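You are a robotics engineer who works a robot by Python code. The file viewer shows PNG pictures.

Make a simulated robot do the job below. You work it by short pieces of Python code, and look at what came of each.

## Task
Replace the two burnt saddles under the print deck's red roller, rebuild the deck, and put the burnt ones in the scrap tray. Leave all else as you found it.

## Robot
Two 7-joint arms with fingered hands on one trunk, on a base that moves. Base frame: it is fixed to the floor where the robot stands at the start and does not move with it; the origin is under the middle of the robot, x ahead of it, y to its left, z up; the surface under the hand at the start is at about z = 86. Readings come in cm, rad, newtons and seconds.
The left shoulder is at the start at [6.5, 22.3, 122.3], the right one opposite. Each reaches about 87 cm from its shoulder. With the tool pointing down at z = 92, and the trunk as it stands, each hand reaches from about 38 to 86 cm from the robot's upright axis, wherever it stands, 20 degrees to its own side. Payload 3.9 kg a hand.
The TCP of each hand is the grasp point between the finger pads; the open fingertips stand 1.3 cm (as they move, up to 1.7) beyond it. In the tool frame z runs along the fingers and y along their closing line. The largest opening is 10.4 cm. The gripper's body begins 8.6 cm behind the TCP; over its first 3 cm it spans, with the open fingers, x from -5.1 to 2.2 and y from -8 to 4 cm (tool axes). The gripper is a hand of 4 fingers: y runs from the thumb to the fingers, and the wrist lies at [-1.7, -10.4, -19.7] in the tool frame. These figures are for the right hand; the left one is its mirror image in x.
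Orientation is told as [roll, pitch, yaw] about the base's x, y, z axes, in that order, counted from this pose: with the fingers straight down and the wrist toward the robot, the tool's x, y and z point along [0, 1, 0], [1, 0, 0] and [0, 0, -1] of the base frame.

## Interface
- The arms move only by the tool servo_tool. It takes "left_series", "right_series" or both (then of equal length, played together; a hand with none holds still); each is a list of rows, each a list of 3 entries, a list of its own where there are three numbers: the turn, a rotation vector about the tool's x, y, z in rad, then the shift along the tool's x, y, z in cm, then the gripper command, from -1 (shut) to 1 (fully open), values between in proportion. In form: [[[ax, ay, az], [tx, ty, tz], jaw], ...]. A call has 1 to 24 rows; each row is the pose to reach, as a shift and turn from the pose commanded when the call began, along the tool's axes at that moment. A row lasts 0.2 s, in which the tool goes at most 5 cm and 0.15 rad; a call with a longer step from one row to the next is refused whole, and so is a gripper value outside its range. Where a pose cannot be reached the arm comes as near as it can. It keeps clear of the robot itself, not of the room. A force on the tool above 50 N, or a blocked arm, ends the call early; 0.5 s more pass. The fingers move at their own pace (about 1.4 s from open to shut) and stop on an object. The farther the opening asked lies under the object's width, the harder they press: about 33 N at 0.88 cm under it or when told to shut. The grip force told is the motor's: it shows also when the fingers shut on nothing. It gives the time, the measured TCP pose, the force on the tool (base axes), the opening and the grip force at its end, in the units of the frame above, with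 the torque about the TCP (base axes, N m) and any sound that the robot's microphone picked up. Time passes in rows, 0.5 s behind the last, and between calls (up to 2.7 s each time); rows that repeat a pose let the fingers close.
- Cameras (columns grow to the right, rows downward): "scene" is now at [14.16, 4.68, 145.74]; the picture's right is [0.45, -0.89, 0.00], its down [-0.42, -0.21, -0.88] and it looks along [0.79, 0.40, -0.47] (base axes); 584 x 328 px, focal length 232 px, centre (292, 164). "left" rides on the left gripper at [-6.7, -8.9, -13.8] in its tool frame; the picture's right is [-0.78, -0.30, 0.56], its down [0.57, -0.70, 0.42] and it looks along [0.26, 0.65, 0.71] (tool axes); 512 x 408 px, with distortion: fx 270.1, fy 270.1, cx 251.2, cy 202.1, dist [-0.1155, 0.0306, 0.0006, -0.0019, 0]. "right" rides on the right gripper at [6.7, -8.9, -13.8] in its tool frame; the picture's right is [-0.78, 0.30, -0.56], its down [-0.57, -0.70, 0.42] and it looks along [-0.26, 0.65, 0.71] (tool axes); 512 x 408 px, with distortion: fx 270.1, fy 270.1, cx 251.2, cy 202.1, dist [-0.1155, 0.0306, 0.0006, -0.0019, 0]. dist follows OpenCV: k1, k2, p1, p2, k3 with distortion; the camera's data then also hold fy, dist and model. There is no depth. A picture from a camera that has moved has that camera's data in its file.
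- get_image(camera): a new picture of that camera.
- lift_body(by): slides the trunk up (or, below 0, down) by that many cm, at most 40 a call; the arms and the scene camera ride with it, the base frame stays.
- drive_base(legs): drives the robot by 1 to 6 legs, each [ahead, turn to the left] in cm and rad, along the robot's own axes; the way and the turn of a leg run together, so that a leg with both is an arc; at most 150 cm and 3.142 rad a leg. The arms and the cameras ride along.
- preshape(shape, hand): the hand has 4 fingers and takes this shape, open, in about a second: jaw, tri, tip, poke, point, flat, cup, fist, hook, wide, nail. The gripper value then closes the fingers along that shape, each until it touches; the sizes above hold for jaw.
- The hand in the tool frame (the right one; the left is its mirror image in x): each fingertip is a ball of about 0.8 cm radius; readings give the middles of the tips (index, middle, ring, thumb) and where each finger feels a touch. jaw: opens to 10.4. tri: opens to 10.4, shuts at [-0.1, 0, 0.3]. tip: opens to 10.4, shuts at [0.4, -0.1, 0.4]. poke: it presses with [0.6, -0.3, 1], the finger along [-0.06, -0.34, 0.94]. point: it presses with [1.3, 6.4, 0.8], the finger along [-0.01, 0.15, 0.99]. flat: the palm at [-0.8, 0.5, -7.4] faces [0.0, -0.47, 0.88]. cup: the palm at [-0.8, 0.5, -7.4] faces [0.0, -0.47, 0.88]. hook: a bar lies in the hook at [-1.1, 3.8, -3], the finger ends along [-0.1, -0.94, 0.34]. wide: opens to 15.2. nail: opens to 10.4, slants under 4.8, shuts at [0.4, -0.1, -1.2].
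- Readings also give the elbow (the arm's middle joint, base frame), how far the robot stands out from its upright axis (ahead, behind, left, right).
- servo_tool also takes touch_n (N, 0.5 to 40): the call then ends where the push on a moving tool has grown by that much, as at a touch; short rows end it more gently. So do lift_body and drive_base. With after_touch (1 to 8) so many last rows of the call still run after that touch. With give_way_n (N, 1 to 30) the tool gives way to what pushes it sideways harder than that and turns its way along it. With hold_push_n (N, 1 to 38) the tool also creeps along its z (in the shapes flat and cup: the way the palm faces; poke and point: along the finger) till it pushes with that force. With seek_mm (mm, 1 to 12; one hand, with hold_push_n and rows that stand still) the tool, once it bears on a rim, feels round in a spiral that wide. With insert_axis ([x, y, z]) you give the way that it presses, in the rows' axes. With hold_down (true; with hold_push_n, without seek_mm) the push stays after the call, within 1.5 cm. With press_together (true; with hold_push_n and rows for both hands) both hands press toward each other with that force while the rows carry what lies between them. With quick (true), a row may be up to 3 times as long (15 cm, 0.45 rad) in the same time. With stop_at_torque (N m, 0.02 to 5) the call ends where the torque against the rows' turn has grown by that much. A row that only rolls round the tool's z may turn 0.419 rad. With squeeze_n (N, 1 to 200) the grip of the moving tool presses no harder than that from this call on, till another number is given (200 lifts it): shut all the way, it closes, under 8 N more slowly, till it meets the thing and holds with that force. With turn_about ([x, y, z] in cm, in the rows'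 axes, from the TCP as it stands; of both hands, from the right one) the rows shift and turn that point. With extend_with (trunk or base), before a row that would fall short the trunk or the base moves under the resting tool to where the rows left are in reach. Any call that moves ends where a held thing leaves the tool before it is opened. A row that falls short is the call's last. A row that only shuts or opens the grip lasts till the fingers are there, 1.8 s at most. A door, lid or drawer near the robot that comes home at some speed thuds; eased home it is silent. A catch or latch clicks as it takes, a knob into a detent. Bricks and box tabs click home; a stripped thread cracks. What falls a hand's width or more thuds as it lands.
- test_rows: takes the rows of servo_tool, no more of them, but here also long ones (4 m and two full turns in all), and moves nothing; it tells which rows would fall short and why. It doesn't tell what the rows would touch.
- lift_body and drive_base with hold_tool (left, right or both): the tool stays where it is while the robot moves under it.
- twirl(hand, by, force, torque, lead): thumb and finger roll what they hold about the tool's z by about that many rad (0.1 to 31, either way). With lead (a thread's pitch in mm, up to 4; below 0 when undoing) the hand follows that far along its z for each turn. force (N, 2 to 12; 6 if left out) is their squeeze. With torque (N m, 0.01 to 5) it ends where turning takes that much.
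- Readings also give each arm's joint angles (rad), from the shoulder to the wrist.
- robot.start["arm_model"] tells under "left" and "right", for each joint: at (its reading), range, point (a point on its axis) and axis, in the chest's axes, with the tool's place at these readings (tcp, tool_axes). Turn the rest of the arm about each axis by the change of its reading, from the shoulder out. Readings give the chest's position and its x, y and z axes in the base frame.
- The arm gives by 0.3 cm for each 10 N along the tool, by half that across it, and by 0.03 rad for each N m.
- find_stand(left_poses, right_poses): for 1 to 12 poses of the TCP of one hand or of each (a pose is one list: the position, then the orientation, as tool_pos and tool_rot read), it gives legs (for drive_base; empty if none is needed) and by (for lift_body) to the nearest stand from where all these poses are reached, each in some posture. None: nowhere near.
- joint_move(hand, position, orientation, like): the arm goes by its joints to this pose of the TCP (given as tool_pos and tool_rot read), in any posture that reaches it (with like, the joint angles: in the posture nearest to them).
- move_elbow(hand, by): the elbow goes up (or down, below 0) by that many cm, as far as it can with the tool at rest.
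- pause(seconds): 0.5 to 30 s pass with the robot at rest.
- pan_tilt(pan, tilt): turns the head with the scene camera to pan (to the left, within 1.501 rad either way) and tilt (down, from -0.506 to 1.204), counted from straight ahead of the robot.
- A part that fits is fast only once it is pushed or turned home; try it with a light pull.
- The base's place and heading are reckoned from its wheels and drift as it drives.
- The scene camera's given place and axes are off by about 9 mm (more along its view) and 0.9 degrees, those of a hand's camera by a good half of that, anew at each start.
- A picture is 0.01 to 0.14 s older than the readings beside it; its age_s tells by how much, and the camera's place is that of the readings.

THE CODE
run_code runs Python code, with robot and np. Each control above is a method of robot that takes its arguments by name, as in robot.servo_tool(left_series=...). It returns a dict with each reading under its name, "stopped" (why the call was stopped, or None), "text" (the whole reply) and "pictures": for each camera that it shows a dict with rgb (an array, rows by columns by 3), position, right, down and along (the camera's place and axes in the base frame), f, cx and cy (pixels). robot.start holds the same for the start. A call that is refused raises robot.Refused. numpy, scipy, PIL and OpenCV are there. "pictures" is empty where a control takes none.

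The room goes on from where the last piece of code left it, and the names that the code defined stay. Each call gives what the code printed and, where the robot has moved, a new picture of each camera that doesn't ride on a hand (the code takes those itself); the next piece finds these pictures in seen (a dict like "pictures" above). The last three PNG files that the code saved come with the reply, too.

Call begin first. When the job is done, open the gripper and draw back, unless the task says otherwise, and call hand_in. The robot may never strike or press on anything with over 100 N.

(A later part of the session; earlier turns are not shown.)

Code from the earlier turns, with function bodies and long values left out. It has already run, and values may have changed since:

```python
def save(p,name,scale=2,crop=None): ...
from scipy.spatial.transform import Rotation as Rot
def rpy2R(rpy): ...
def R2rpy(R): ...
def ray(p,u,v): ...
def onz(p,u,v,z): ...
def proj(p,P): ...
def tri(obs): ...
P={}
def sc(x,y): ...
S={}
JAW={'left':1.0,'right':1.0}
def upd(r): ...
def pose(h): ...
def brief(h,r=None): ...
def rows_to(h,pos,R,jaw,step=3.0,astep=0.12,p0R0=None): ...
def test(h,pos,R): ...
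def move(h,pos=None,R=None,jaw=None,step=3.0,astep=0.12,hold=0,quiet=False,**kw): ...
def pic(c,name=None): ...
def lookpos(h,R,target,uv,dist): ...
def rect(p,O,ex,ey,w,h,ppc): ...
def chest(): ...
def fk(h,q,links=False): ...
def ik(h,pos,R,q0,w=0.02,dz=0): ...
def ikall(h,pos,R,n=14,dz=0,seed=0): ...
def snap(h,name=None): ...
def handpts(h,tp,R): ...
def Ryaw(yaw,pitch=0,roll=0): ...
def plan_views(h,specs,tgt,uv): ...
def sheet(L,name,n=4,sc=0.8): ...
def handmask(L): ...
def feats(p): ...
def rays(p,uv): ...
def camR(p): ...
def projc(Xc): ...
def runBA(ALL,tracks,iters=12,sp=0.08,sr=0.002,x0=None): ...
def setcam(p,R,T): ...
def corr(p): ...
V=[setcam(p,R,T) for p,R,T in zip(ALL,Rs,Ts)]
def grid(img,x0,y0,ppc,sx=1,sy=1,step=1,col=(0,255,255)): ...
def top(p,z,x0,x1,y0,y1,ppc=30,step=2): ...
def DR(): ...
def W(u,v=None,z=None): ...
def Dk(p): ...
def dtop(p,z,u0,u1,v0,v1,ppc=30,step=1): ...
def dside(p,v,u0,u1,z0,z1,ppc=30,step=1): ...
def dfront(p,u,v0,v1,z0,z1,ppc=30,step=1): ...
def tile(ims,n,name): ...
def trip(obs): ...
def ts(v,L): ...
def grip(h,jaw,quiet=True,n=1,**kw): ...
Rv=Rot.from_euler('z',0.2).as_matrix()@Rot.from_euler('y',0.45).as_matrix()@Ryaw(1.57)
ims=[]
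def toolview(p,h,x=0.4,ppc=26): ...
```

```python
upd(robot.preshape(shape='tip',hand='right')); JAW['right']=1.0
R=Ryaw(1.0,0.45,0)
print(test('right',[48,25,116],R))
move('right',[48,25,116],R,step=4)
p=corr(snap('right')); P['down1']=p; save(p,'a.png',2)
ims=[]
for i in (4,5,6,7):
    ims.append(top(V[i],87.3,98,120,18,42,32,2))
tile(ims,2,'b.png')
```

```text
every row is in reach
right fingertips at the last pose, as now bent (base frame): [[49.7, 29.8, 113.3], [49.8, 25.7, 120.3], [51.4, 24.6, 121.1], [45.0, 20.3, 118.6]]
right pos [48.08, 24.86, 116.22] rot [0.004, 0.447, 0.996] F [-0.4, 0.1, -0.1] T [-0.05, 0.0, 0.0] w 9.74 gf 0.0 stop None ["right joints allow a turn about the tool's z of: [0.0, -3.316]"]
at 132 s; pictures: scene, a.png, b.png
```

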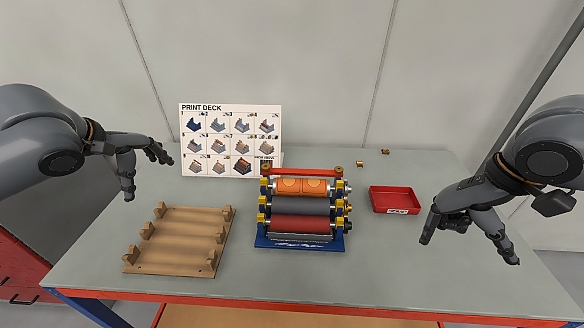

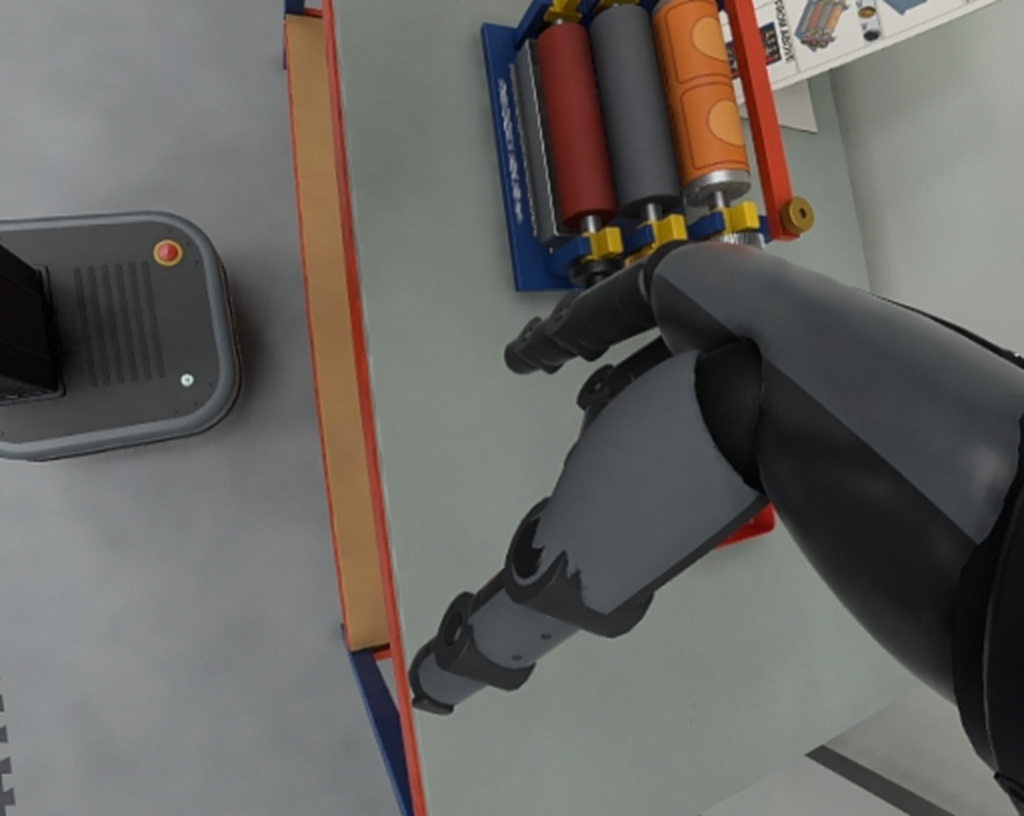

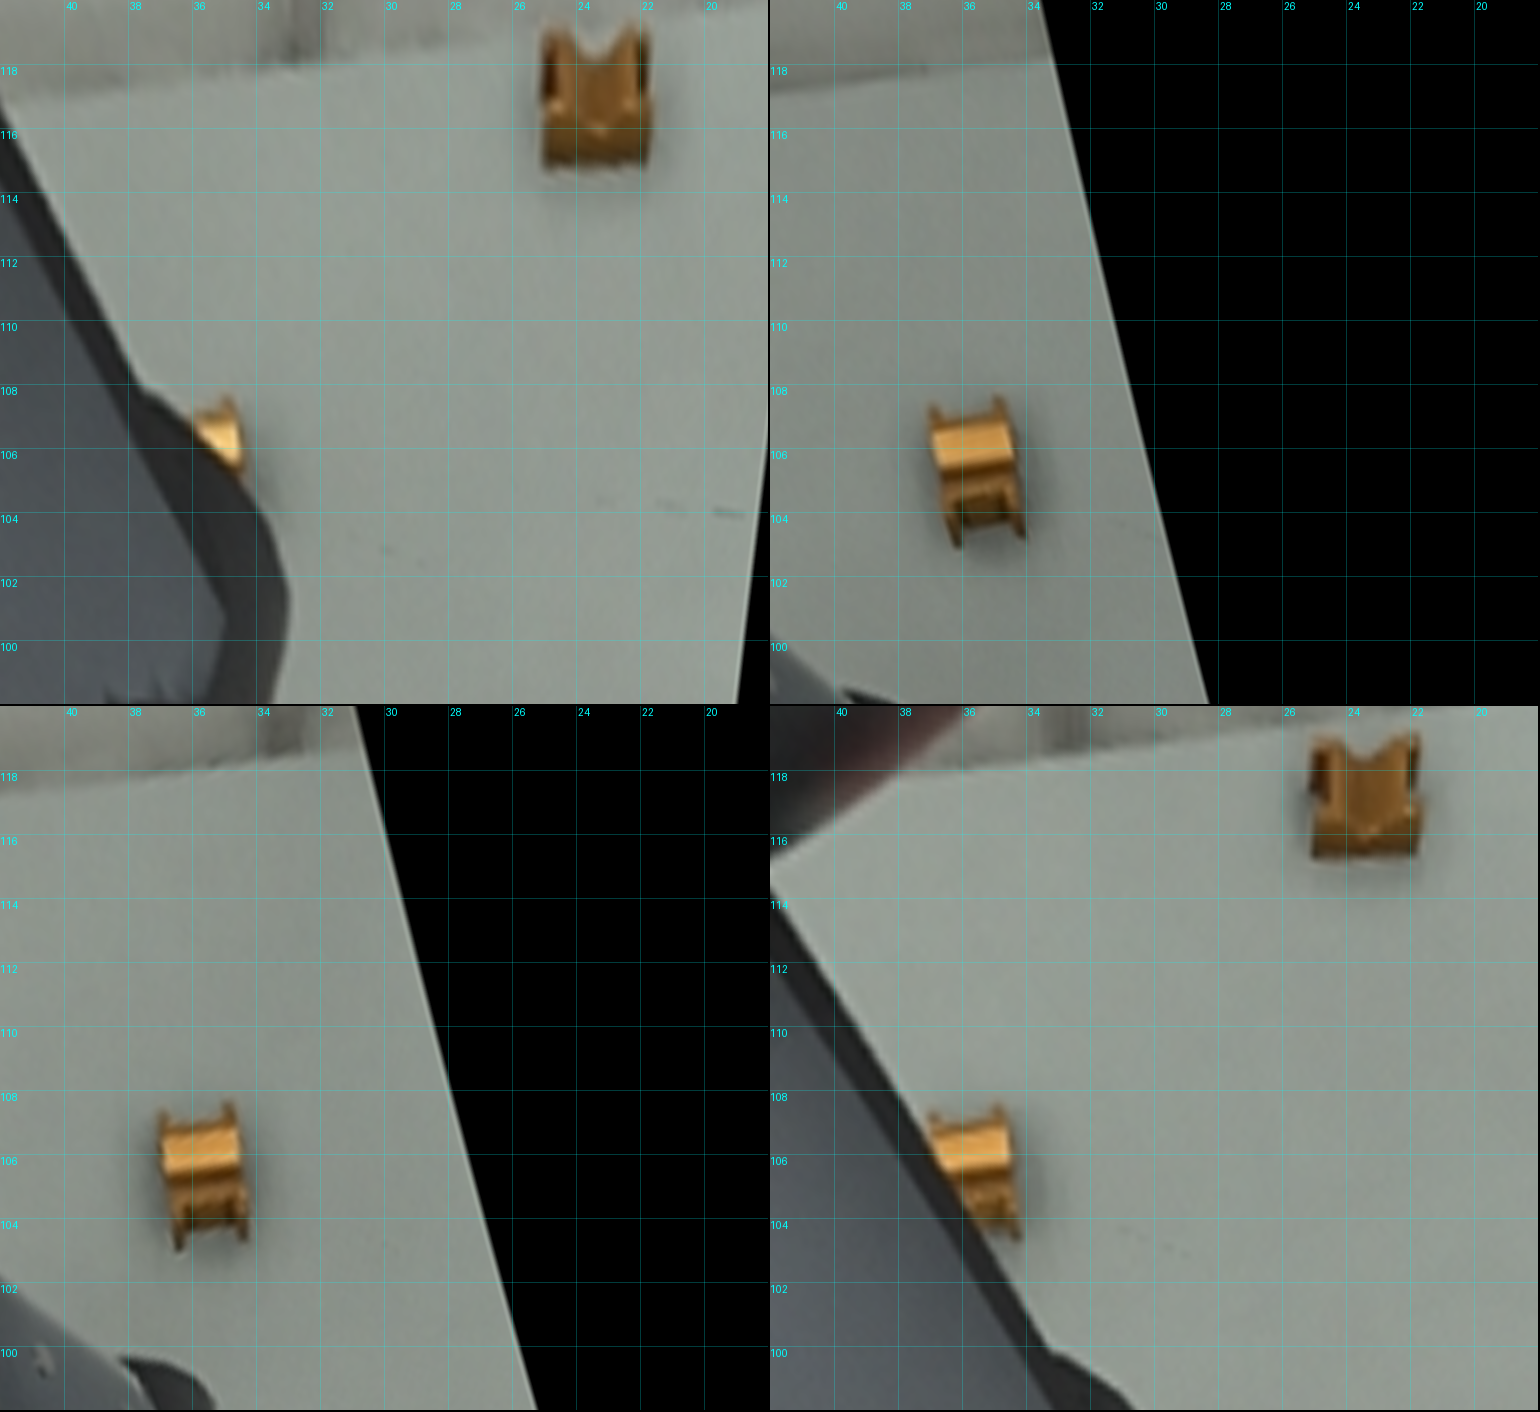

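```python
p=P['down1']
for z in (0,10,20,30): print(z,'base',Dk(onz(p,241/2,350/2,z)),Dk(onz(p,215/2,320/2,z)),'shelf',Dk(onz(p,316/2,350/2,z)))
print('edge',Dk(onz(p,372/2,350/2,86.7)),Dk(onz(p,338/2,50/2,86.7)),'robot',Dk([7.2,47,0]))
save(V[7],'a.png',5,(260,240,512,408)); save(V[5],'b.png',5,(230,240,482,408)); save(V[0],'c.png',3)
for i in (0,4,5,6,7): print(i,V[i]['position'],proj(V[i],[[116,23.4,87],[118,33,86.7]]))
```

```text
0 base [-29.01  -2.87   0.  ] [-33.98   4.43   0.  ] shelf [-12.37  -4.09   0.  ]
10 base [-28.47  -4.63  10.  ] [-33.07   2.11  10.  ] shelf [-13.08  -5.76  10.  ]
20 base [-27.93  -6.4   20.  ] [-32.15  -0.21  20.  ] shelf [-13.8   -7.44  20.  ]
30 base [-27.4   -8.16  30.  ] [-31.24  -2.52  30.  ] shelf [-14.52  -9.11  30.  ]
edge [-14.01 -18.93  86.7 ] [-14.41   8.93  86.7 ] robot [-52.62  -1.08   0.  ]
0 [ 56.72  27.16 121.58] [[370.76 270.39]
 [358.04 231.43]]
4 [ 64.17  26.72 124.65] [[360.72 368.74]
 [357.54 319.24]]
5 [ 73.02  26.33 124.85] [[326.98 475.74]
 [339.84 407.71]]
6 [ 72.96  34.64 128.64] [[304.78 446.68]
 [328.4  391.75]]
7 [ 71.75  30.47 130.74] [[398.27 348.55]
 [399.19 297.29]]
at 132 s; pictures: a.png, b.png, c.png
```

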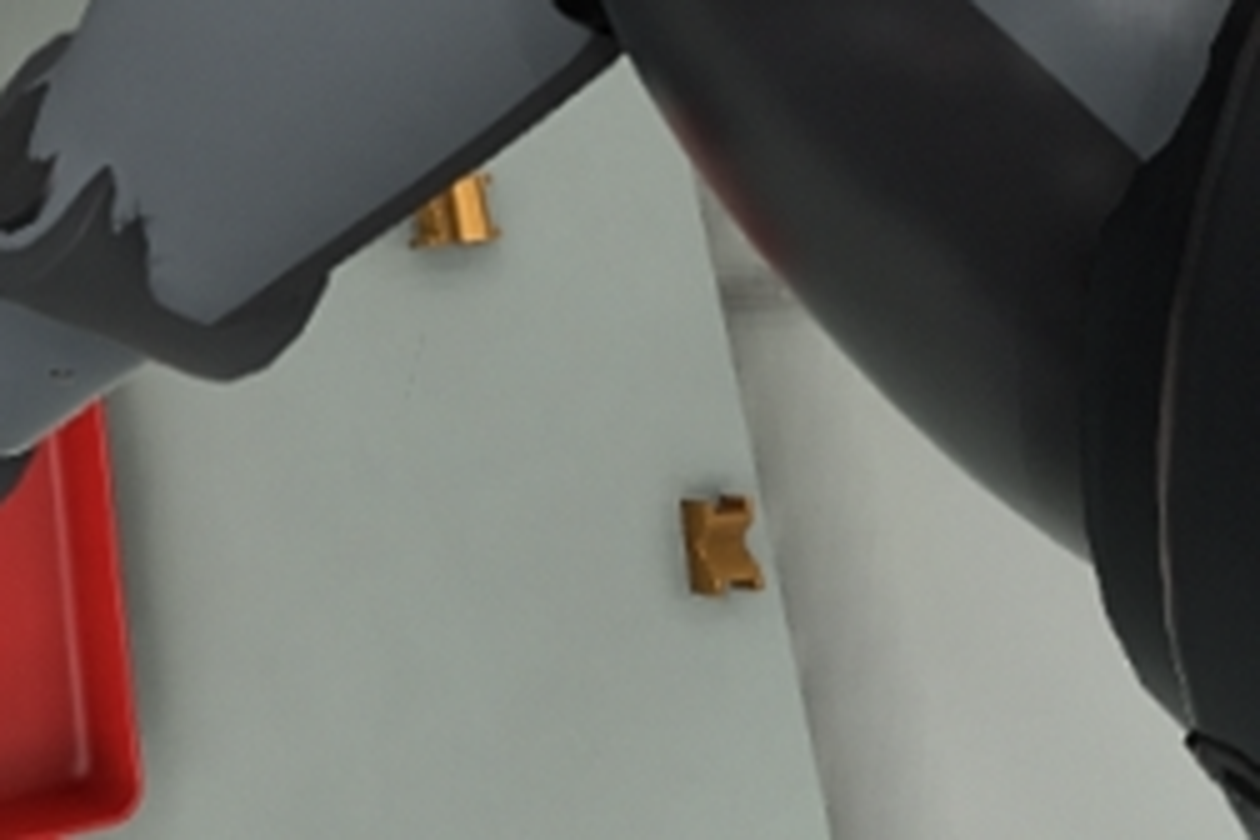

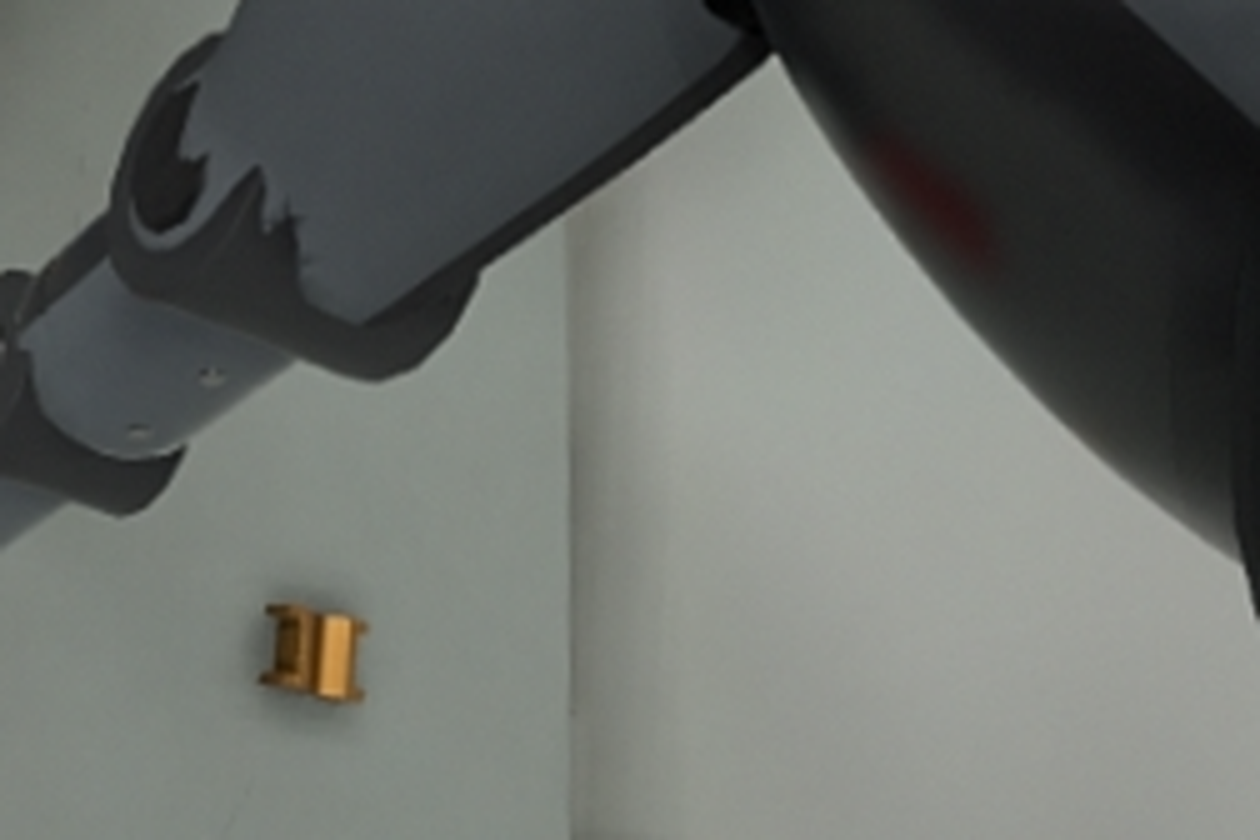

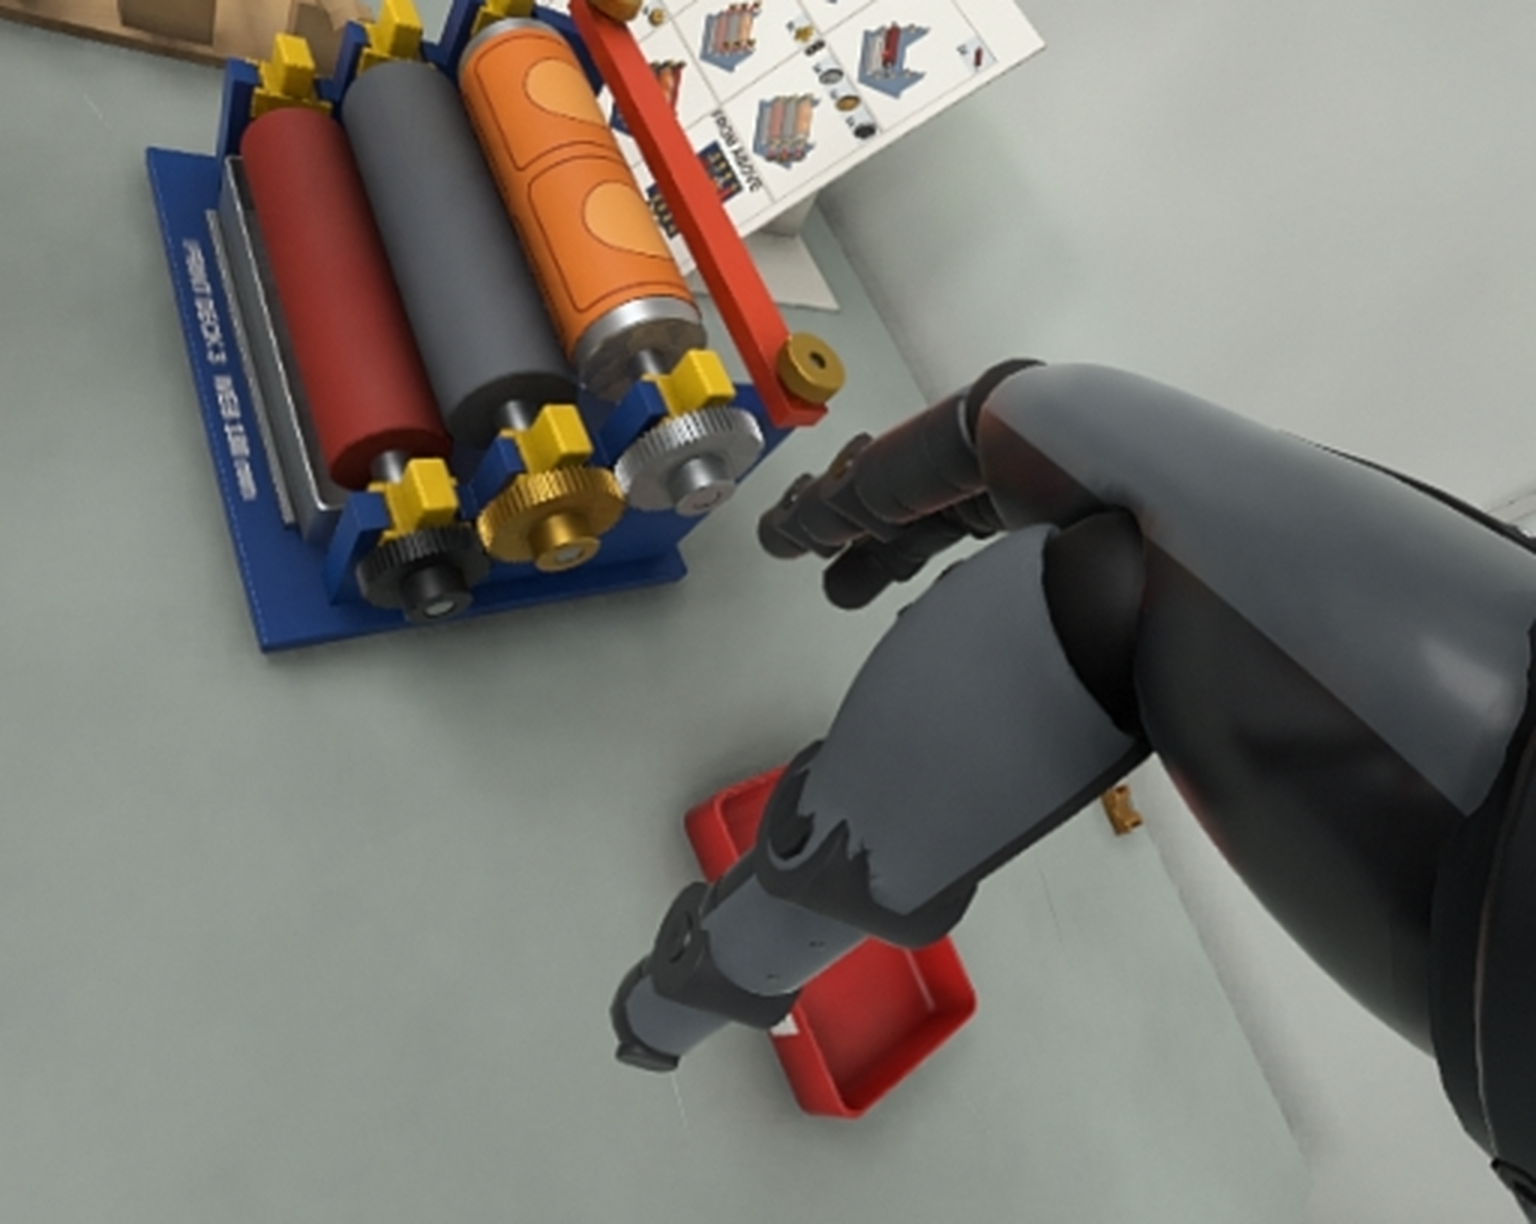

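```python
def line2d(p,u,v):
    o,d=ray(p,u,v); return o[:2],d[:2]/np.linalg.norm(d[:2])
Ls=[line2d(V[11],745/3,152/3),line2d(V[11],645/3,20/3),line2d(V[7],260+725/5,240+297/5),line2d(V[0],1530/3,492/3)]
A=sum(np.eye(2)-np.outer(d,d) for o,d in Ls); b=sum((np.eye(2)-np.outer(d,d))@o for o,d in Ls)
seam=np.linalg.solve(A,b); print(seam,[np.cross(np.r_[seam-o,0],np.r_[d,0])[2].round(2) for o,d in Ls])
print('table back',onz(V[7],260+725/5,240+297/5,86.7),onz(V[7],260+828/5,240+830/5,86.7),onz(V[11],745/3,152/3,86.7))
S2=np.array([115.9,23.4,87.4]); S1=np.array([104.9,35.6,87.4])
print(Dk(np.r_[seam,0]),Dk(S2),Dk(S1))
for pitch in (0,-0.3,-0.5):
  for yaw in (0.0,0.25):
    print(pitch,yaw,robot.find_stand(right_poses=[list(S2)+list(R2rpy(Ryaw(yaw,pitch)))])['text'])
print(robot.find_stand(right_poses=[list(S1)+list(R2rpy(Ryaw(1.5,0)))])['text'])
print(robot.find_stand(right_poses=[list(S1)+list(R2rpy(Ryaw(0.15,0)))])['text'])
```

```text
[124.54  33.2 ] [np.float64(-0.13), np.float64(0.16), np.float64(-0.38), np.float64(0.36)]
table back [119.56  32.6   86.7 ] [121.79  12.96  86.7 ] [118.85  36.58  86.7 ]
[ 61.83 -30.43   0.  ] [ 51.96 -38.99  87.4 ] [ 42.69 -25.43  87.4 ]
0 0.0 legs: None
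by: None
0 0.25 legs: None
by: None
-0.3 0.0 legs: None
by: None
-0.3 0.25 legs: None
by: None
-0.5 0.0 legs: None
by: None
-0.5 0.25 legs: None
by: None
legs: None
by: None
legs: [[0.0, -1.374], [38.24, 0.0], [0.0, 2.944]]
by: -20.0
at 136 s; pictures: scene
```

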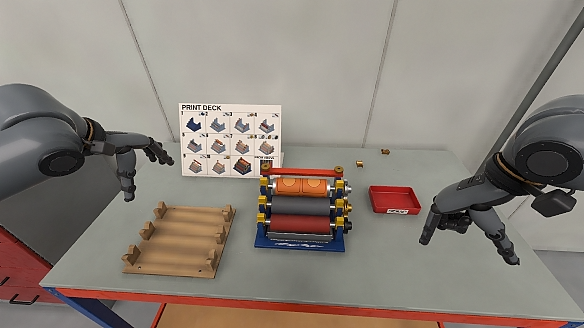

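```python
def pinchR(h,yaw,lean=0.0,tilt=0.0,w=2.3):
    # yaw: direction thumb->index; lean: about closing line; tilt: about the cross axis
    sk=np.arctan2(0.78+0.05*w,w+1.6)*(1 if h=='right' else -1)
    Rp=Rot.from_euler('z',yaw).as_matrix()@rpy2R([lean,tilt,0])
    return Rp@Rot.from_euler('z',sk).as_matrix()
def pinchmid(h,w=2.3): return np.array([(0.39+0.025*w)*(1 if h=='right' else -1),0,0.34])
R=pinchR('right',0); print(R@[0.9,1.95,0.38]-R@[0,-1.95,0.3])
R=pinchR('left',0); print(R@[-0.9,1.95,0.38]-R@[0,-1.95,0.3])
print(pinchR('right',1.57,0.4)[:,2])
Ssave=dict(S)
for u,v,hd,zc in [(-46,-36,1.05,118),(-46,-36,1.05,112),(-45,-40,1.15,115),(-45,-45,1.15,115)]:
    S['chest position']=W(u,v,zc); S['chest axes']=Rot.from_euler('z',hd+0.134).as_matrix().T
    print(u,v,hd,zc)
    for nm,pt,yaw in (('s2',S2,1.57),('s1',S1,1.72)):
        for lean in (-0.35,-0.55,-0.7):
            R=pinchR('right',yaw,lean); o=ikall('right',pt,R,n=5)
            print(' ',nm,lean,R[:,2],[(x[0],round(x[1],2),x[2]) for x in o[:2]])
S.update(Ssave)
```

```text
[ 4.    0.   -0.08]
[ 4.   -0.   -0.08]
[-0.39  0.   -0.92]
-46 -36 1.05 118
  s2 -0.35 [ 0.34 -0.   -0.94] []
  s2 -0.55 [ 0.52 -0.   -0.85] []
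  s2 -0.7 [ 0.64 -0.   -0.76] [(array([ 0.46,  0.89,  0.99,  0.71,  0.75, -0.92, -1.69]), np.float64(0.67), array([ 67.7 ,  14.11, 104.74])), (array([ 0.71,  0.89,  1.44,  0.59,  0.29, -0.99, -1.92]), np.float64(0.56), array([ 68.66,  17.9 , 107.92]))]
  s1 -0.35 [ 0.34  0.05 -0.94] [(array([ 0.25,  1.38, -0.52,  0.73, -0.77,  0.71,  1.58]), np.float64(0.7), array([ 69.97,   7.08, 112.14])), (array([ 0.22,  1.28, -0.24,  0.69, -1.07,  0.79,  1.64]), np.float64(0.66), array([ 69.49,   7.43, 110.04]))]
  s1 -0.55 [ 0.52  0.08 -0.85] [(array([-0.  ,  1.26, -0.07,  0.92, -1.13,  0.55,  1.6 ]), np.float64(0.88), array([ 68.28,   3.67, 108.97])), (array([ 0.1 ,  0.93,  0.5 ,  0.92, -1.83,  0.85,  1.64]), np.float64(0.88), array([ 65.78,   7.  , 102.21]))]
  s1 -0.7 [ 0.64  0.1  -0.76] [(array([ 0.03,  0.85,  0.55,  1.03, -1.84,  0.72,  1.56]), np.float64(1.0), array([ 64.02,   5.73, 100.19])), (array([-0.11,  1.21,  0.01,  1.03, -1.16,  0.39,  1.52]), np.float64(1.0), array([ 67.21,   1.87, 107.73]))]
-46 -36 1.05 112
  s2 -0.35 [ 0.34 -0.   -0.94] []
  s2 -0.55 [ 0.52 -0.   -0.85] [(array([ 0.64,  1.05,  0.97,  0.53,  0.61, -1.09, -1.58]), np.float64(0.49), array([ 70.05,  15.14, 104.93])), (array([ 0.58,  1.49, -1.54,  0.43,  0.35,  0.71,  1.06]), np.float64(0.4), array([ 70.75,   8.8 , 109.28]))]
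  s2 -0.7 [ 0.64 -0.   -0.76] [(array([ 0.65,  0.85,  1.24,  0.81,  0.4 , -1.11, -1.73]), np.float64(0.77), array([ 68.11,  17.87, 100.63])), (array([ 0.89,  0.89,  1.58,  0.71,  0.02, -1.12, -1.93]), np.float64(0.67), array([ 68.93,  20.72, 104.68]))]
  s1 -0.35 [ 0.34  0.05 -0.94] [(array([ 0.2 ,  1.43, -0.3 ,  0.79, -0.98,  0.81,  1.73]), np.float64(0.76), array([ 70.08,   5.98, 107.97])), (array([ 0.24,  1.14,  0.36,  0.76, -1.72,  1.07,  1.79]), np.float64(0.73), array([ 68.94,   8.41, 101.94]))]
  s1 -0.55 [ 0.52  0.08 -0.85] [(array([-0.06,  1.38, -0.  ,  1.  , -1.15,  0.61,  1.74]), np.float64(0.96), array([ 68.81,   2.47, 106.3 ])), (array([ 0.07,  1.04,  0.49,  1.  , -1.8 ,  0.91,  1.77]), np.float64(0.96), array([67.03,  5.52, 98.88]))]
  s1 -0.7 [ 0.64  0.1  -0.76] [(array([-0.21,  1.61, -0.31,  1.23, -0.34,  0.19,  1.22]), np.float64(0.94), array([ 68.85,   0.93, 111.79])), (array([-0.21,  1.49, -0.13,  1.15, -0.81,  0.3 ,  1.53]), np.float64(0.94), array([ 68.54,   0.55, 109.05]))]
-45 -40 1.15 115
  s2 -0.35 [ 0.34 -0.   -0.94] []
  s2 -0.55 [ 0.52 -0.   -0.85] [(array([ 0.52,  0.96,  1.18,  0.69,  0.51, -1.11, -1.57]), np.float64(0.65), array([ 70.08,  15.04, 104.16])), (array([ 0.78,  1.01,  1.59,  0.55,  0.02, -1.11, -1.78]), np.float64(0.52), array([ 70.88,  17.85, 108.09]))]
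  s2 -0.7 [ 0.64 -0.   -0.76] [(array([ 0.31,  0.84,  1.04,  0.96,  0.71, -0.99, -1.51]), np.float64(0.92), array([67.71, 12.14, 99.13])), (array([ 0.83,  0.86,  1.71,  0.8 , -0.  , -1.11, -1.97]), np.float64(0.76), array([ 69.14,  21.09, 105.84]))]
  s1 -0.35 [ 0.34  0.05 -0.94] [(array([-0.02,  1.4 , -0.12,  0.83, -1.01,  0.74,  1.77]), np.float64(0.8), array([ 71.36,   4.35, 109.62])), (array([ 0.1 ,  1.08,  0.5 ,  0.82, -1.78,  1.03,  1.82]), np.float64(0.78), array([ 69.62,   6.96, 102.88]))]
  s1 -0.55 [ 0.52  0.08 -0.85] [(array([-0.03,  0.96,  0.61,  1.04, -1.87,  0.88,  1.79]), np.float64(0.99), array([67.53,  4.51, 99.81])), (array([-0.24,  1.39,  0.03,  1.04, -1.06,  0.49,  1.73]), np.float64(0.91), array([ 70.48,   1.05, 109.53]))]
  s1 -0.7 [ 0.64  0.1  -0.76] [(array([-0.29,  1.23,  0.25,  1.13, -1.39,  0.43,  1.78]), np.float64(0.86), array([ 68.95,  -0.43, 105.86])), (array([-0.34,  1.35,  0.09,  1.14, -1.11,  0.31,  1.69]), np.float64(0.81), array([ 69.76,  -0.63, 108.93]))]
-45 -45 1.15 115
  s2 -0.35 [ 0.34 -0.   -0.94] []
  s2 -0.55 [ 0.52 -0.   -0.85] [(array([ 0.56,  0.9 ,  1.06,  0.73,  0.5 , -1.06, -1.47]), np.float64(0.69), array([ 70.02,  11.96, 103.34])), (array([ 0.85,  0.92,  1.54,  0.59, -0.03, -1.07, -1.72]), np.float64(0.56), array([ 70.61,  15.68, 107.7 ]))]
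  s2 -0.7 [ 0.64 -0.   -0.76] [(array([ 0.56,  0.75,  1.2 ,  0.93,  0.4 , -1.02, -1.61]), np.float64(0.89), array([ 67.78,  13.65, 100.13])), (array([ 0.91,  0.79,  1.69,  0.81, -0.08, -1.04, -1.94]), np.float64(0.78), array([ 68.77,  18.86, 106.27]))]
  s1 -0.35 [ 0.34  0.05 -0.94] [(array([ 0.21,  1.41, -0.38,  0.79, -0.99,  0.7 ,  1.82]), np.float64(0.76), array([ 72.65,   2.74, 110.17])), (array([ 1.22,  0.64,  1.81,  0.88, -0.56, -1.26, -1.75]), np.float64(0.74), array([ 65.13,  26.2 , 110.77]))]
  s1 -0.55 [ 0.52  0.08 -0.85] [(array([ 0.04,  1.53, -0.46,  1.04, -0.78,  0.35,  1.71]), np.float64(1.0), array([ 72.53,  -0.25, 112.65])), (array([ 0.09,  0.97,  0.5 ,  0.99, -1.94,  0.84,  1.87]), np.float64(0.92), array([ 68.95,   2.45, 100.25]))]
  s1 -0.7 [ 0.64  0.1  -0.76] [(array([-0.12,  1.42, -0.16,  1.1 , -1.16,  0.27,  1.84]), np.float64(1.03), array([ 71.76,  -2.11, 110.05])), (array([ 0.05,  0.85,  0.6 ,  1.12, -2.07,  0.76,  1.8 ]), np.float64(0.8), array([66.92,  1.93, 97.36]))]
at 136 s; pictures: none, as the robot has not moved
```

```python
CMD={}
def sync(h): CMD[h]=pose(h)
def fuse(h,g=0.35):
    p,R=pose(h); pc,Rc=CMD[h]
    if np.linalg.norm(p-pc)>0.6 or np.linalg.norm(Rot.from_matrix(R@Rc.T).as_rotvec())>0.03: return False
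    CMD[h]=(pc+g*(p-pc),Rot.from_rotvec(g*Rot.from_matrix(R@Rc.T).as_rotvec()).as_matrix()@Rc); return True
def brief(h,r=None):
    r=r or S
    extra=[l for l in r['text'].split('\n') if not l.startswith(('t:','left_','right_','trunk','robot x','stands','chest','head')) and 'joints allow' not in l]
    ex2=[l for l in r['text'].split('\n') if l.startswith(h+'_') and not l.startswith(tuple(h+'_'+k for k in ('tool_','ft_force:','wrist_torque','grip_','shape','fingertips','joint','elbow')))]
    p,R=pose(h)
    print(h[0].upper(),'deck',Dk(p+R@pinchmid(h)),'F',np.array(r[h+'_ft_force'])@DR(),'T',np.array(r[h+'_wrist_torque'])@DR(),'w',r[h+'_grip_width'],'gf',r[h+'_grip_force'],'stop',r['stopped'],*extra,*ex2)
def move(h,pos=None,R=None,jaw=None,step=3.0,astep=0.12,hold=0,quiet=False,free=True,**kw):
    if jaw is not None: JAW[h]=jaw
    if h not in CMD: sync(h)
    pos=CMD[h][0] if pos is None else np.array(pos,float); R=CMD[h][1] if R is None else R
    for it in range(12):
        rows=rows_to(h,pos,R,JAW[h],step,astep,CMD[h])
        last=len(rows)+hold<=24
        rr=(rows+[rows[-1]]*hold) if last else rows[:min(24,len(rows)-1)]
        r=upd(robot.servo_tool(**{h+'_series':rr},**kw))
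        p0,R0_=CMD[h]; CMD[h]=(p0+R0_@np.array(rr[-1][1]),R0_@Rot.from_rotvec(rr[-1][0]).as_matrix())
        if r['stopped']: sync(h); break
        if free and not fuse(h): print('!! off target',pose(h)[0]-CMD[h][0],Rot.from_matrix(pose(h)[1]@CMD[h][1].T).as_rotvec()); sync(h); break
        if last: break
    if not quiet: brief(h,r)
    return r
def drive(legs,**kw):
    r=upd(robot.drive_base(legs=[[float(a),float(b)] for a,b in legs],**kw)); sync('left'); sync('right')
    print('base',S['robot x, y, heading'],Dk(S['robot x, y, heading'][:2]+[0]),r['stopped']); return r
def lift(by,**kw):
    r=upd(robot.lift_body(by=float(by),**kw)); sync('left'); sync('right'); print('chest',S['chest position'],r['stopped']); return r
sync('left');sync('right')
move('right',[58,24,120],Ryaw(1.0),step=4)
x,y,hd=S['robot x, y, heading']; T=W(-46,-40,0)
a=np.arctan2(y-T[1],x-T[0]); print(T,a)
drive([[0,a-hd],[-np.hypot(y-T[1],x-T[0]),0],[0,0.134+1.15-a]])
upd(robot.pan_tilt(pan=-1.0,tilt=0.7));
```

```text
R deck [ -5.77 -30.39 119.6 ] F [-0.94 -0.98  0.  ] T [ 0.    0.   -0.01] w 9.74 gf 0.0 stop None
[18.96  9.31  0.  ] 1.87302656215526
base [19.86, 10.32, 1.318] [-44.97 -39.12   0.  ] None
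at 151 s; pictures: scene
```

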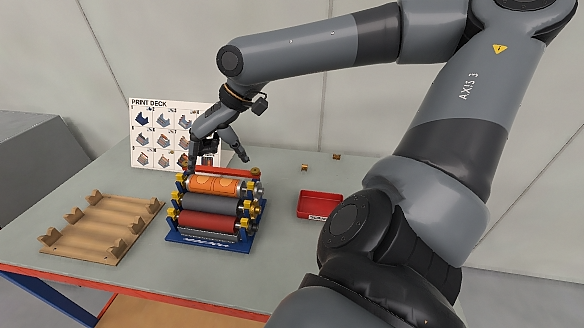

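```python
print(S['right_joint angles'],S['right_elbow'],S['right_tool_pos'],S['right_tool_rot'],S['left_tool_pos'],S['chest position'])
R=pinchR('right',1.72,-0.5)
print(test('right',[88,35,116],R))
for o in ikall('right',[88,35,116],R): print(o)
```

```text
[0.716, 2.203, -0.654, 2.232, 2.431, -0.789, -0.56] [65.93, 4.01, 146.93] [62.99, 46.04, 119.93] [0.002, 0.002, 2.11] [2.93, 68.66, 117.86] [19.96, 10.63, 131.32]
every row is in reach
right fingertips at the last pose, as now bent (base frame): [[87.4, 41.0, 115.8], [86.8, 34.3, 120.5], [88.1, 33.8, 122.0], [87.8, 29.2, 115.3]]
(array([-0.39,  0.86,  0.95,  1.87, -2.03,  1.26,  2.37]), np.float64(0.6315546540522519), array([ 63.69,  -1.77, 115.49]))
(array([ 1.9 ,  0.36,  1.95,  1.92, -0.96, -1.42, -2.34]), np.float64(0.5849624377053877), array([ 51.63,  40.11, 143.06]))
(array([-0.39,  0.82,  0.78,  2.2 ,  0.91, -1.3 , -0.43]), np.float64(0.31432565637209153), array([ 62.78,  -1.44, 114.14]))
(array([ 0.93,  2.47, -1.62,  2.01, -0.46,  0.14,  1.77]), np.float64(0.09797593367874091), array([ 62.06,  -2.85, 147.43]))
at 153 s; pictures: scene
```

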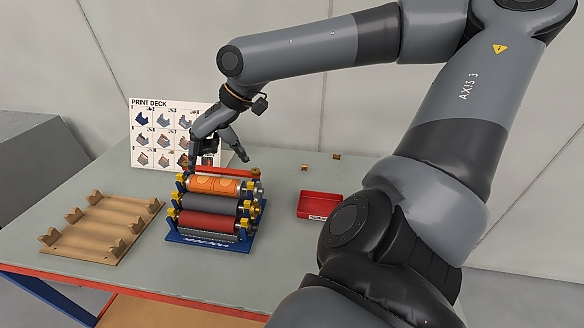

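```python
move('right',[88,35,116],R,step=4,jaw=0.0)
print(S['right_joint angles'],S['right_elbow'])
lift(-12)
print(S['right_joint angles'],S['right_elbow'],S['right_tool_pos'],S['left_tool_pos'])
A1=corr(snap('right')); save(A1,'a.png',2)
print(test('right',[102,35,96],R)); print(test('right',S1,R)); print(test('right',S2,pinchR('right',1.57,-0.62,w=3.2)))
```

```text
R deck [ 25.83 -23.58 115.33] F [ 0.54  0.23 -0.3 ] T [-0.01  0.   -0.03] w 5.04 gf 0.2 stop None
[0.986, 2.484, -1.599, 2.241, 0.976, -0.162, 0.347] [61.7, -3.31, 147.26]
chest [19.85, 10.64, 119.26] None
[0.988, 2.487, -1.597, 2.244, 0.99, -0.168, 0.333] [61.74, -3.56, 135.01] [88.16, 35.17, 103.85] [2.94, 68.6, 105.91]
every row is in reach
right fingertips at the last pose, as now bent (base frame): [[101.5, 38.2, 95.6], [100.8, 34.2, 100.5], [102.0, 33.5, 102.1], [102.0, 31.5, 95.4]]
every row is in reach
right fingertips at the last pose, as now bent (base frame): [[104.4, 38.8, 87.0], [103.7, 34.8, 91.9], [104.9, 34.1, 93.5], [104.9, 32.1, 86.8]]
every row is in reach
right fingertips at the last pose, as now bent (base frame): [[115.8, 26.6, 86.9], [114.0, 22.8, 91.7], [115.0, 22.0, 93.4], [115.5, 19.9, 86.8]]
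at 161 s; pictures: scene, a.png
```

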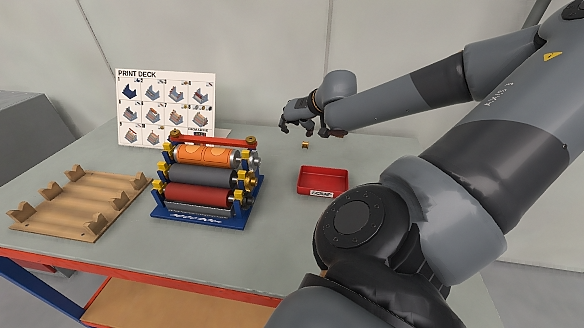

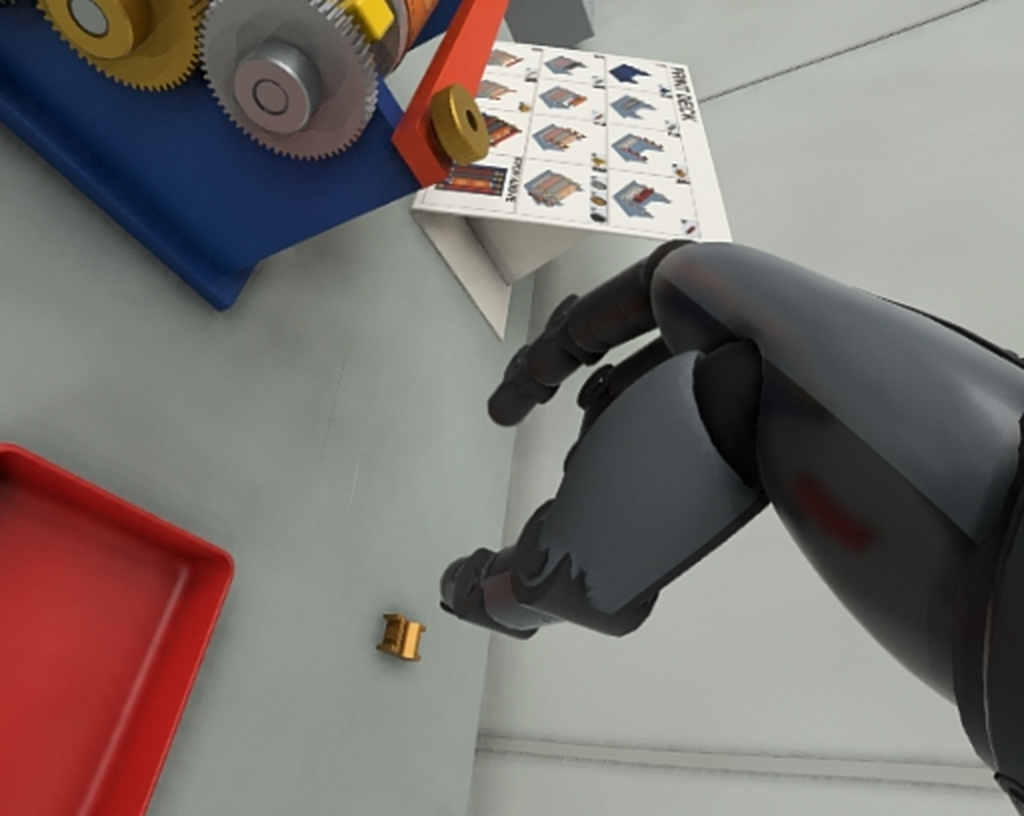

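```python
R=pinchR('right',1.72,-0.35)
move('right',[103,29,99],R,step=3)
A2=corr(snap('right'))
move('right',[105,36,93.5],R,step=2,jaw=-0.1)
A3=corr(snap('right')); print(S['right_joint angles'],S['right_elbow'])
tile([top(p,88.1,101,110,31,40,60,1) for p in (A1,A2,A3)]+[top(p,86.7,101,110,31,40,60,1) for p in (A1,A2,A3)],3,'a.png')
save(A3,'b.png',2)
```

```text
R deck [ 39.61 -31.52  98.6 ] F [-0.51 -0.03  0.8 ] T [0. 0. 0.] w 5.04 gf 0.3 stop None
R deck [ 42.38 -25.03  92.82] F [-0.4   0.76  0.2 ] T [-0.   -0.01 -0.02] w 4.61 gf 0.0 stop None
[0.033, 1.805, -0.869, 1.087, 0.077, 0.511, 1.321] [71.53, 6.82, 124.29]
at 165 s; pictures: scene, a.png, b.png
```

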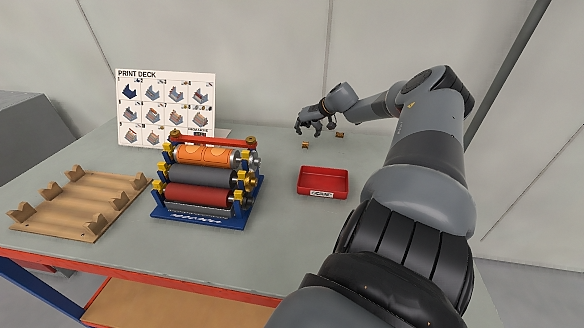

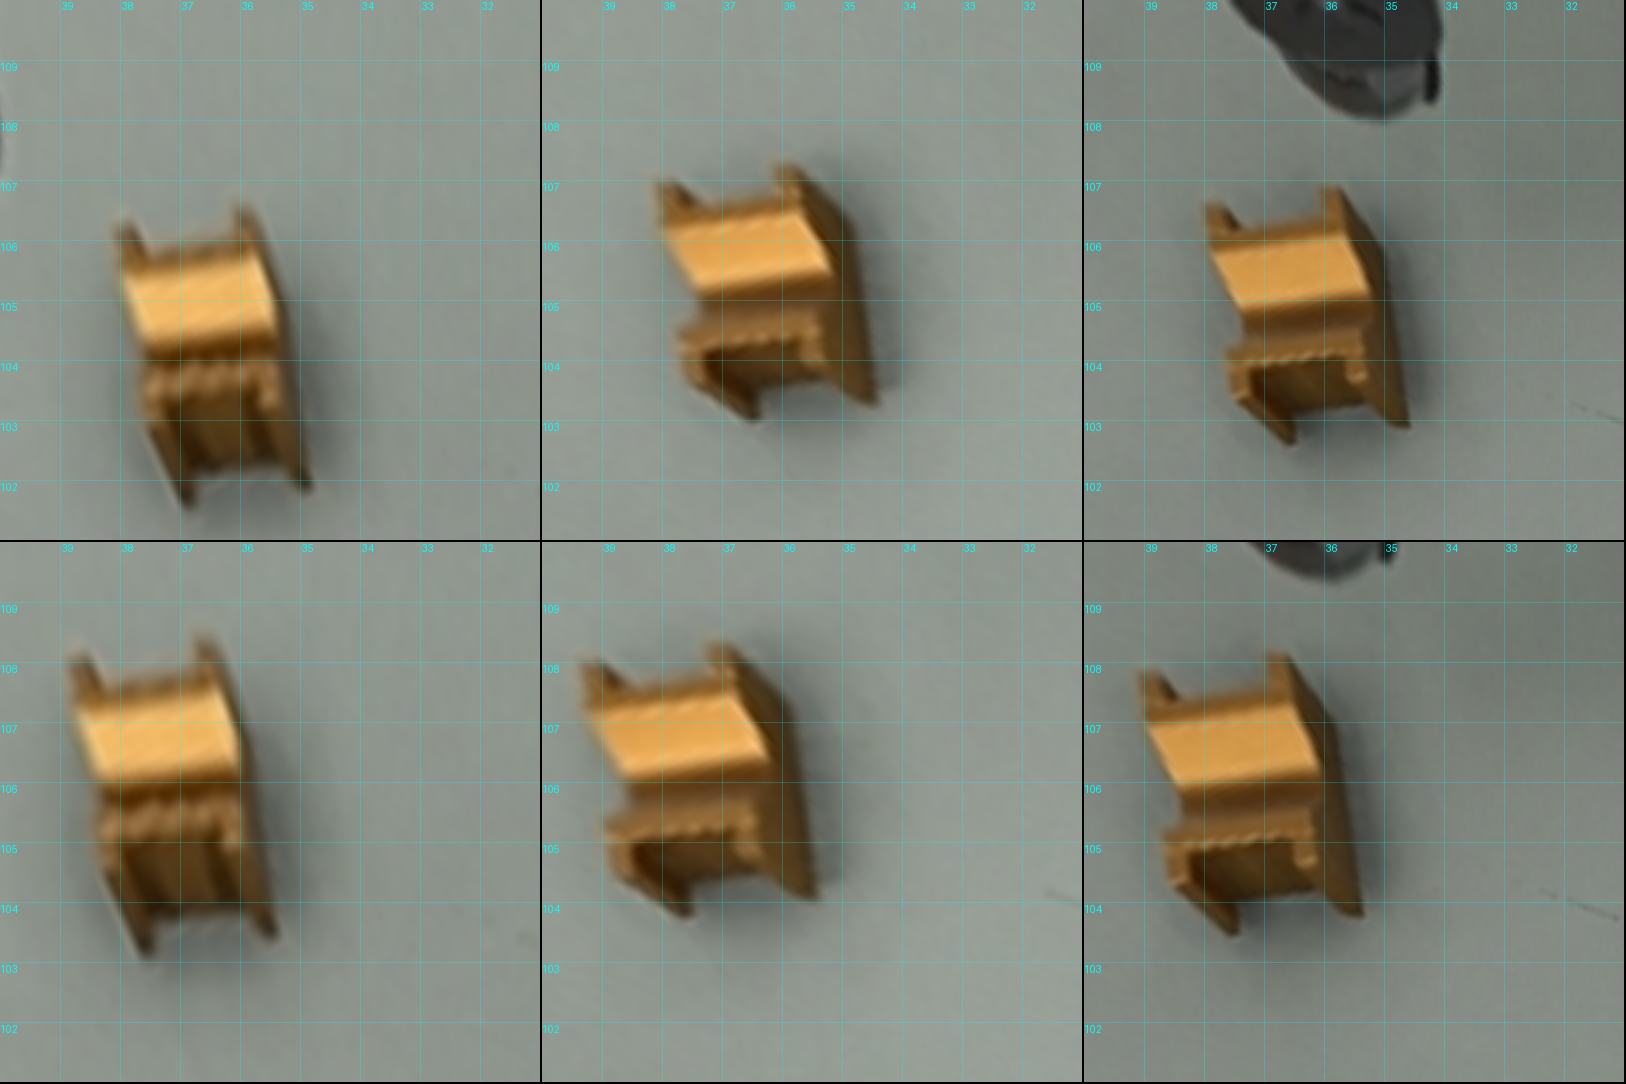

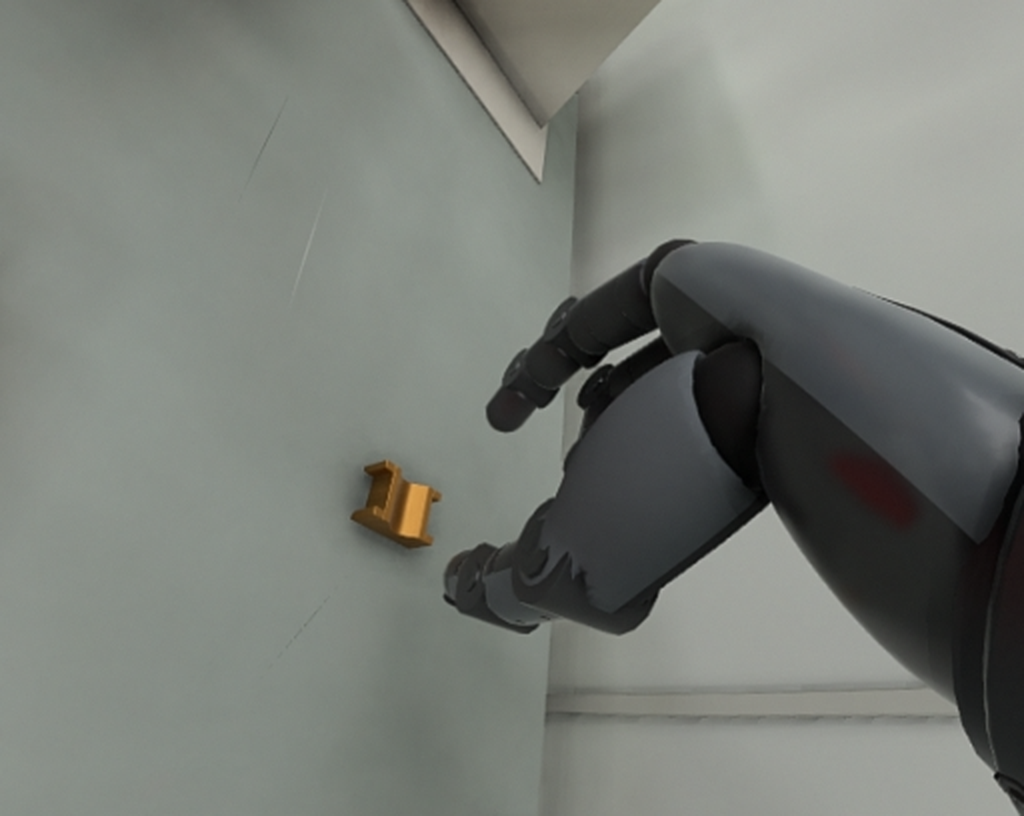

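```python
def tw(L): 
    X,r=trip([(p,np.array(q,float)) for p,q in L]); return W(X),r
print(tw([(A1,(103.4,35.45,86.7)),(A2,(104.05,35.45,86.7)),(A3,(103.8,35.4,86.7))]))
print(tw([(A1,(103.1,37.55,86.7)),(A2,(103.75,37.6,86.7)),(A3,(103.45,37.5,86.7))]))
print(tw([(A1,(106.6,36.0,88.1)),(A2,(107.3,35.95,88.1)),(A3,(106.9,35.85,88.1))]))
def pmove(h,pt,R,w=2.3,**kw): return move(h,np.array(pt,float)-R@pinchmid(h,w),R,**kw)
def tips(h):
    p,R=pose(h); return p+np.array(S[h+'_fingertips'])@R.T
pmove('right',[99.5,37,89],R,step=2)
r=pmove('right',[99.5,37,86.0],R,step=0.2,touch_n=2,free=False)
print(r['text']); print(tips('right'))
pmove('right',[99.5,37,91],R,step=2)
```

```text
(array([104.34,  35.84,  85.95]), [0.09, 0.14, 0.06])
(array([103.96,  37.99,  86.03]), [0.1, 0.17, 0.08])
(array([107.75,  36.44,  87.29]), [0.06, 0.15, 0.09])
R deck [ 37.58 -23.28  89.05] F [0.61 0.02 0.9 ] T [-0.04  0.03 -0.01] w 4.61 gf 0.0 stop None
R deck [ 37.58 -23.46  87.33] F [ 1.08 -0.25  1.2 ] T [-0.03 -0.01  0.03] w 4.63 gf 0.0 stop stopped in row 12 (right hand): the force on the tool changed by as much as was asked; the commanded pose now lies on the row's line, as far along as the tool got stopped in row 12 (right hand): the force on the tool changed by as much as was asked; the commanded pose now lies on the row's line, as far along as the tool got right_touch: [-, -, -, [0.35, -3.61, 1.23]]
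t: 169.0
left_tool_pos: [2.88, 68.76, 105.84]
left_tool_rot: [-0.001, 0.004, 1.115]
left_ft_force: [0.3, -0.6, -0.8]
left_wrist_torque: [0.01, -0.03, 0.0]
left_grip_width: 10.41
left_grip_force: 0.0
left_shape: jaw
left_fingertips: [[-1.19, 5.9, 0.36], [1.09, 5.91, 0.38], [3.56, 6.0, -0.07], [-0.05, -5.95, 0.1]]
left_joint angles: [0.134, 1.564, 0.007, 2.269, 1.309, -1.131, 0.599]
left_elbow: [-26.33, 34.58, 119.76]
right_tool_pos: [99.88, 36.81, 87.8]
right_tool_rot: [-0.341, -0.078, 1.505]
right_ft_force: [1.1, -0.1, 1.2]
right_wrist_torque: [-0.03, -0.01, 0.03]
right_grip_width: 4.63
right_grip_force: 0.0
right_shape: tip
right_fingertips: [[0.81, 3.0, 0.55], [-1.08, -0.31, -4.49], [-3.01, -0.69, -5.35], [0.05, -3.2, 0.28]]
right_touch: [-, -, -, [0.35, -3.61, 1.23]]
right_joint angles: [-0.161, 1.812, -0.738, 1.368, 0.398, 0.26, 0.997]
right_elbow: [71.32, 5.7, 124.12]
right joints allow a turn about the tool's z of: [0.0, -1.222]
trunk travel left (down, up): [-64.6, 29.4]
robot x, y, heading: [19.86, 10.32, 1.318]
stands out: [59.9, 24.1, 57.9, 73.5]
chest position: [20.03, 10.73, 119.37]
chest axes: [[0.2501, 0.9682, 0.0], [-0.9682, 0.2501, -0.0001], [-0.0001, 0.0, 1.0]]
head pan, tilt: [-0.998, 0.698]
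stopped in row 12 (right hand): the force on the tool changed by as much as was asked; the commanded pose now lies on the row's line, as far along as the tool got
[[ 99.5   39.89  87.25]
 [ 99.35  36.18  92.35]
 [100.85  35.58  93.78]
 [ 99.72  33.65  87.27]]
R deck [ 37.6  -23.28  90.81] F [0.62 0.12 0.  ] T [ 0.02 -0.03  0.  ] w 4.63 gf 0.0 stop None
at 170 s; pictures: scene
```

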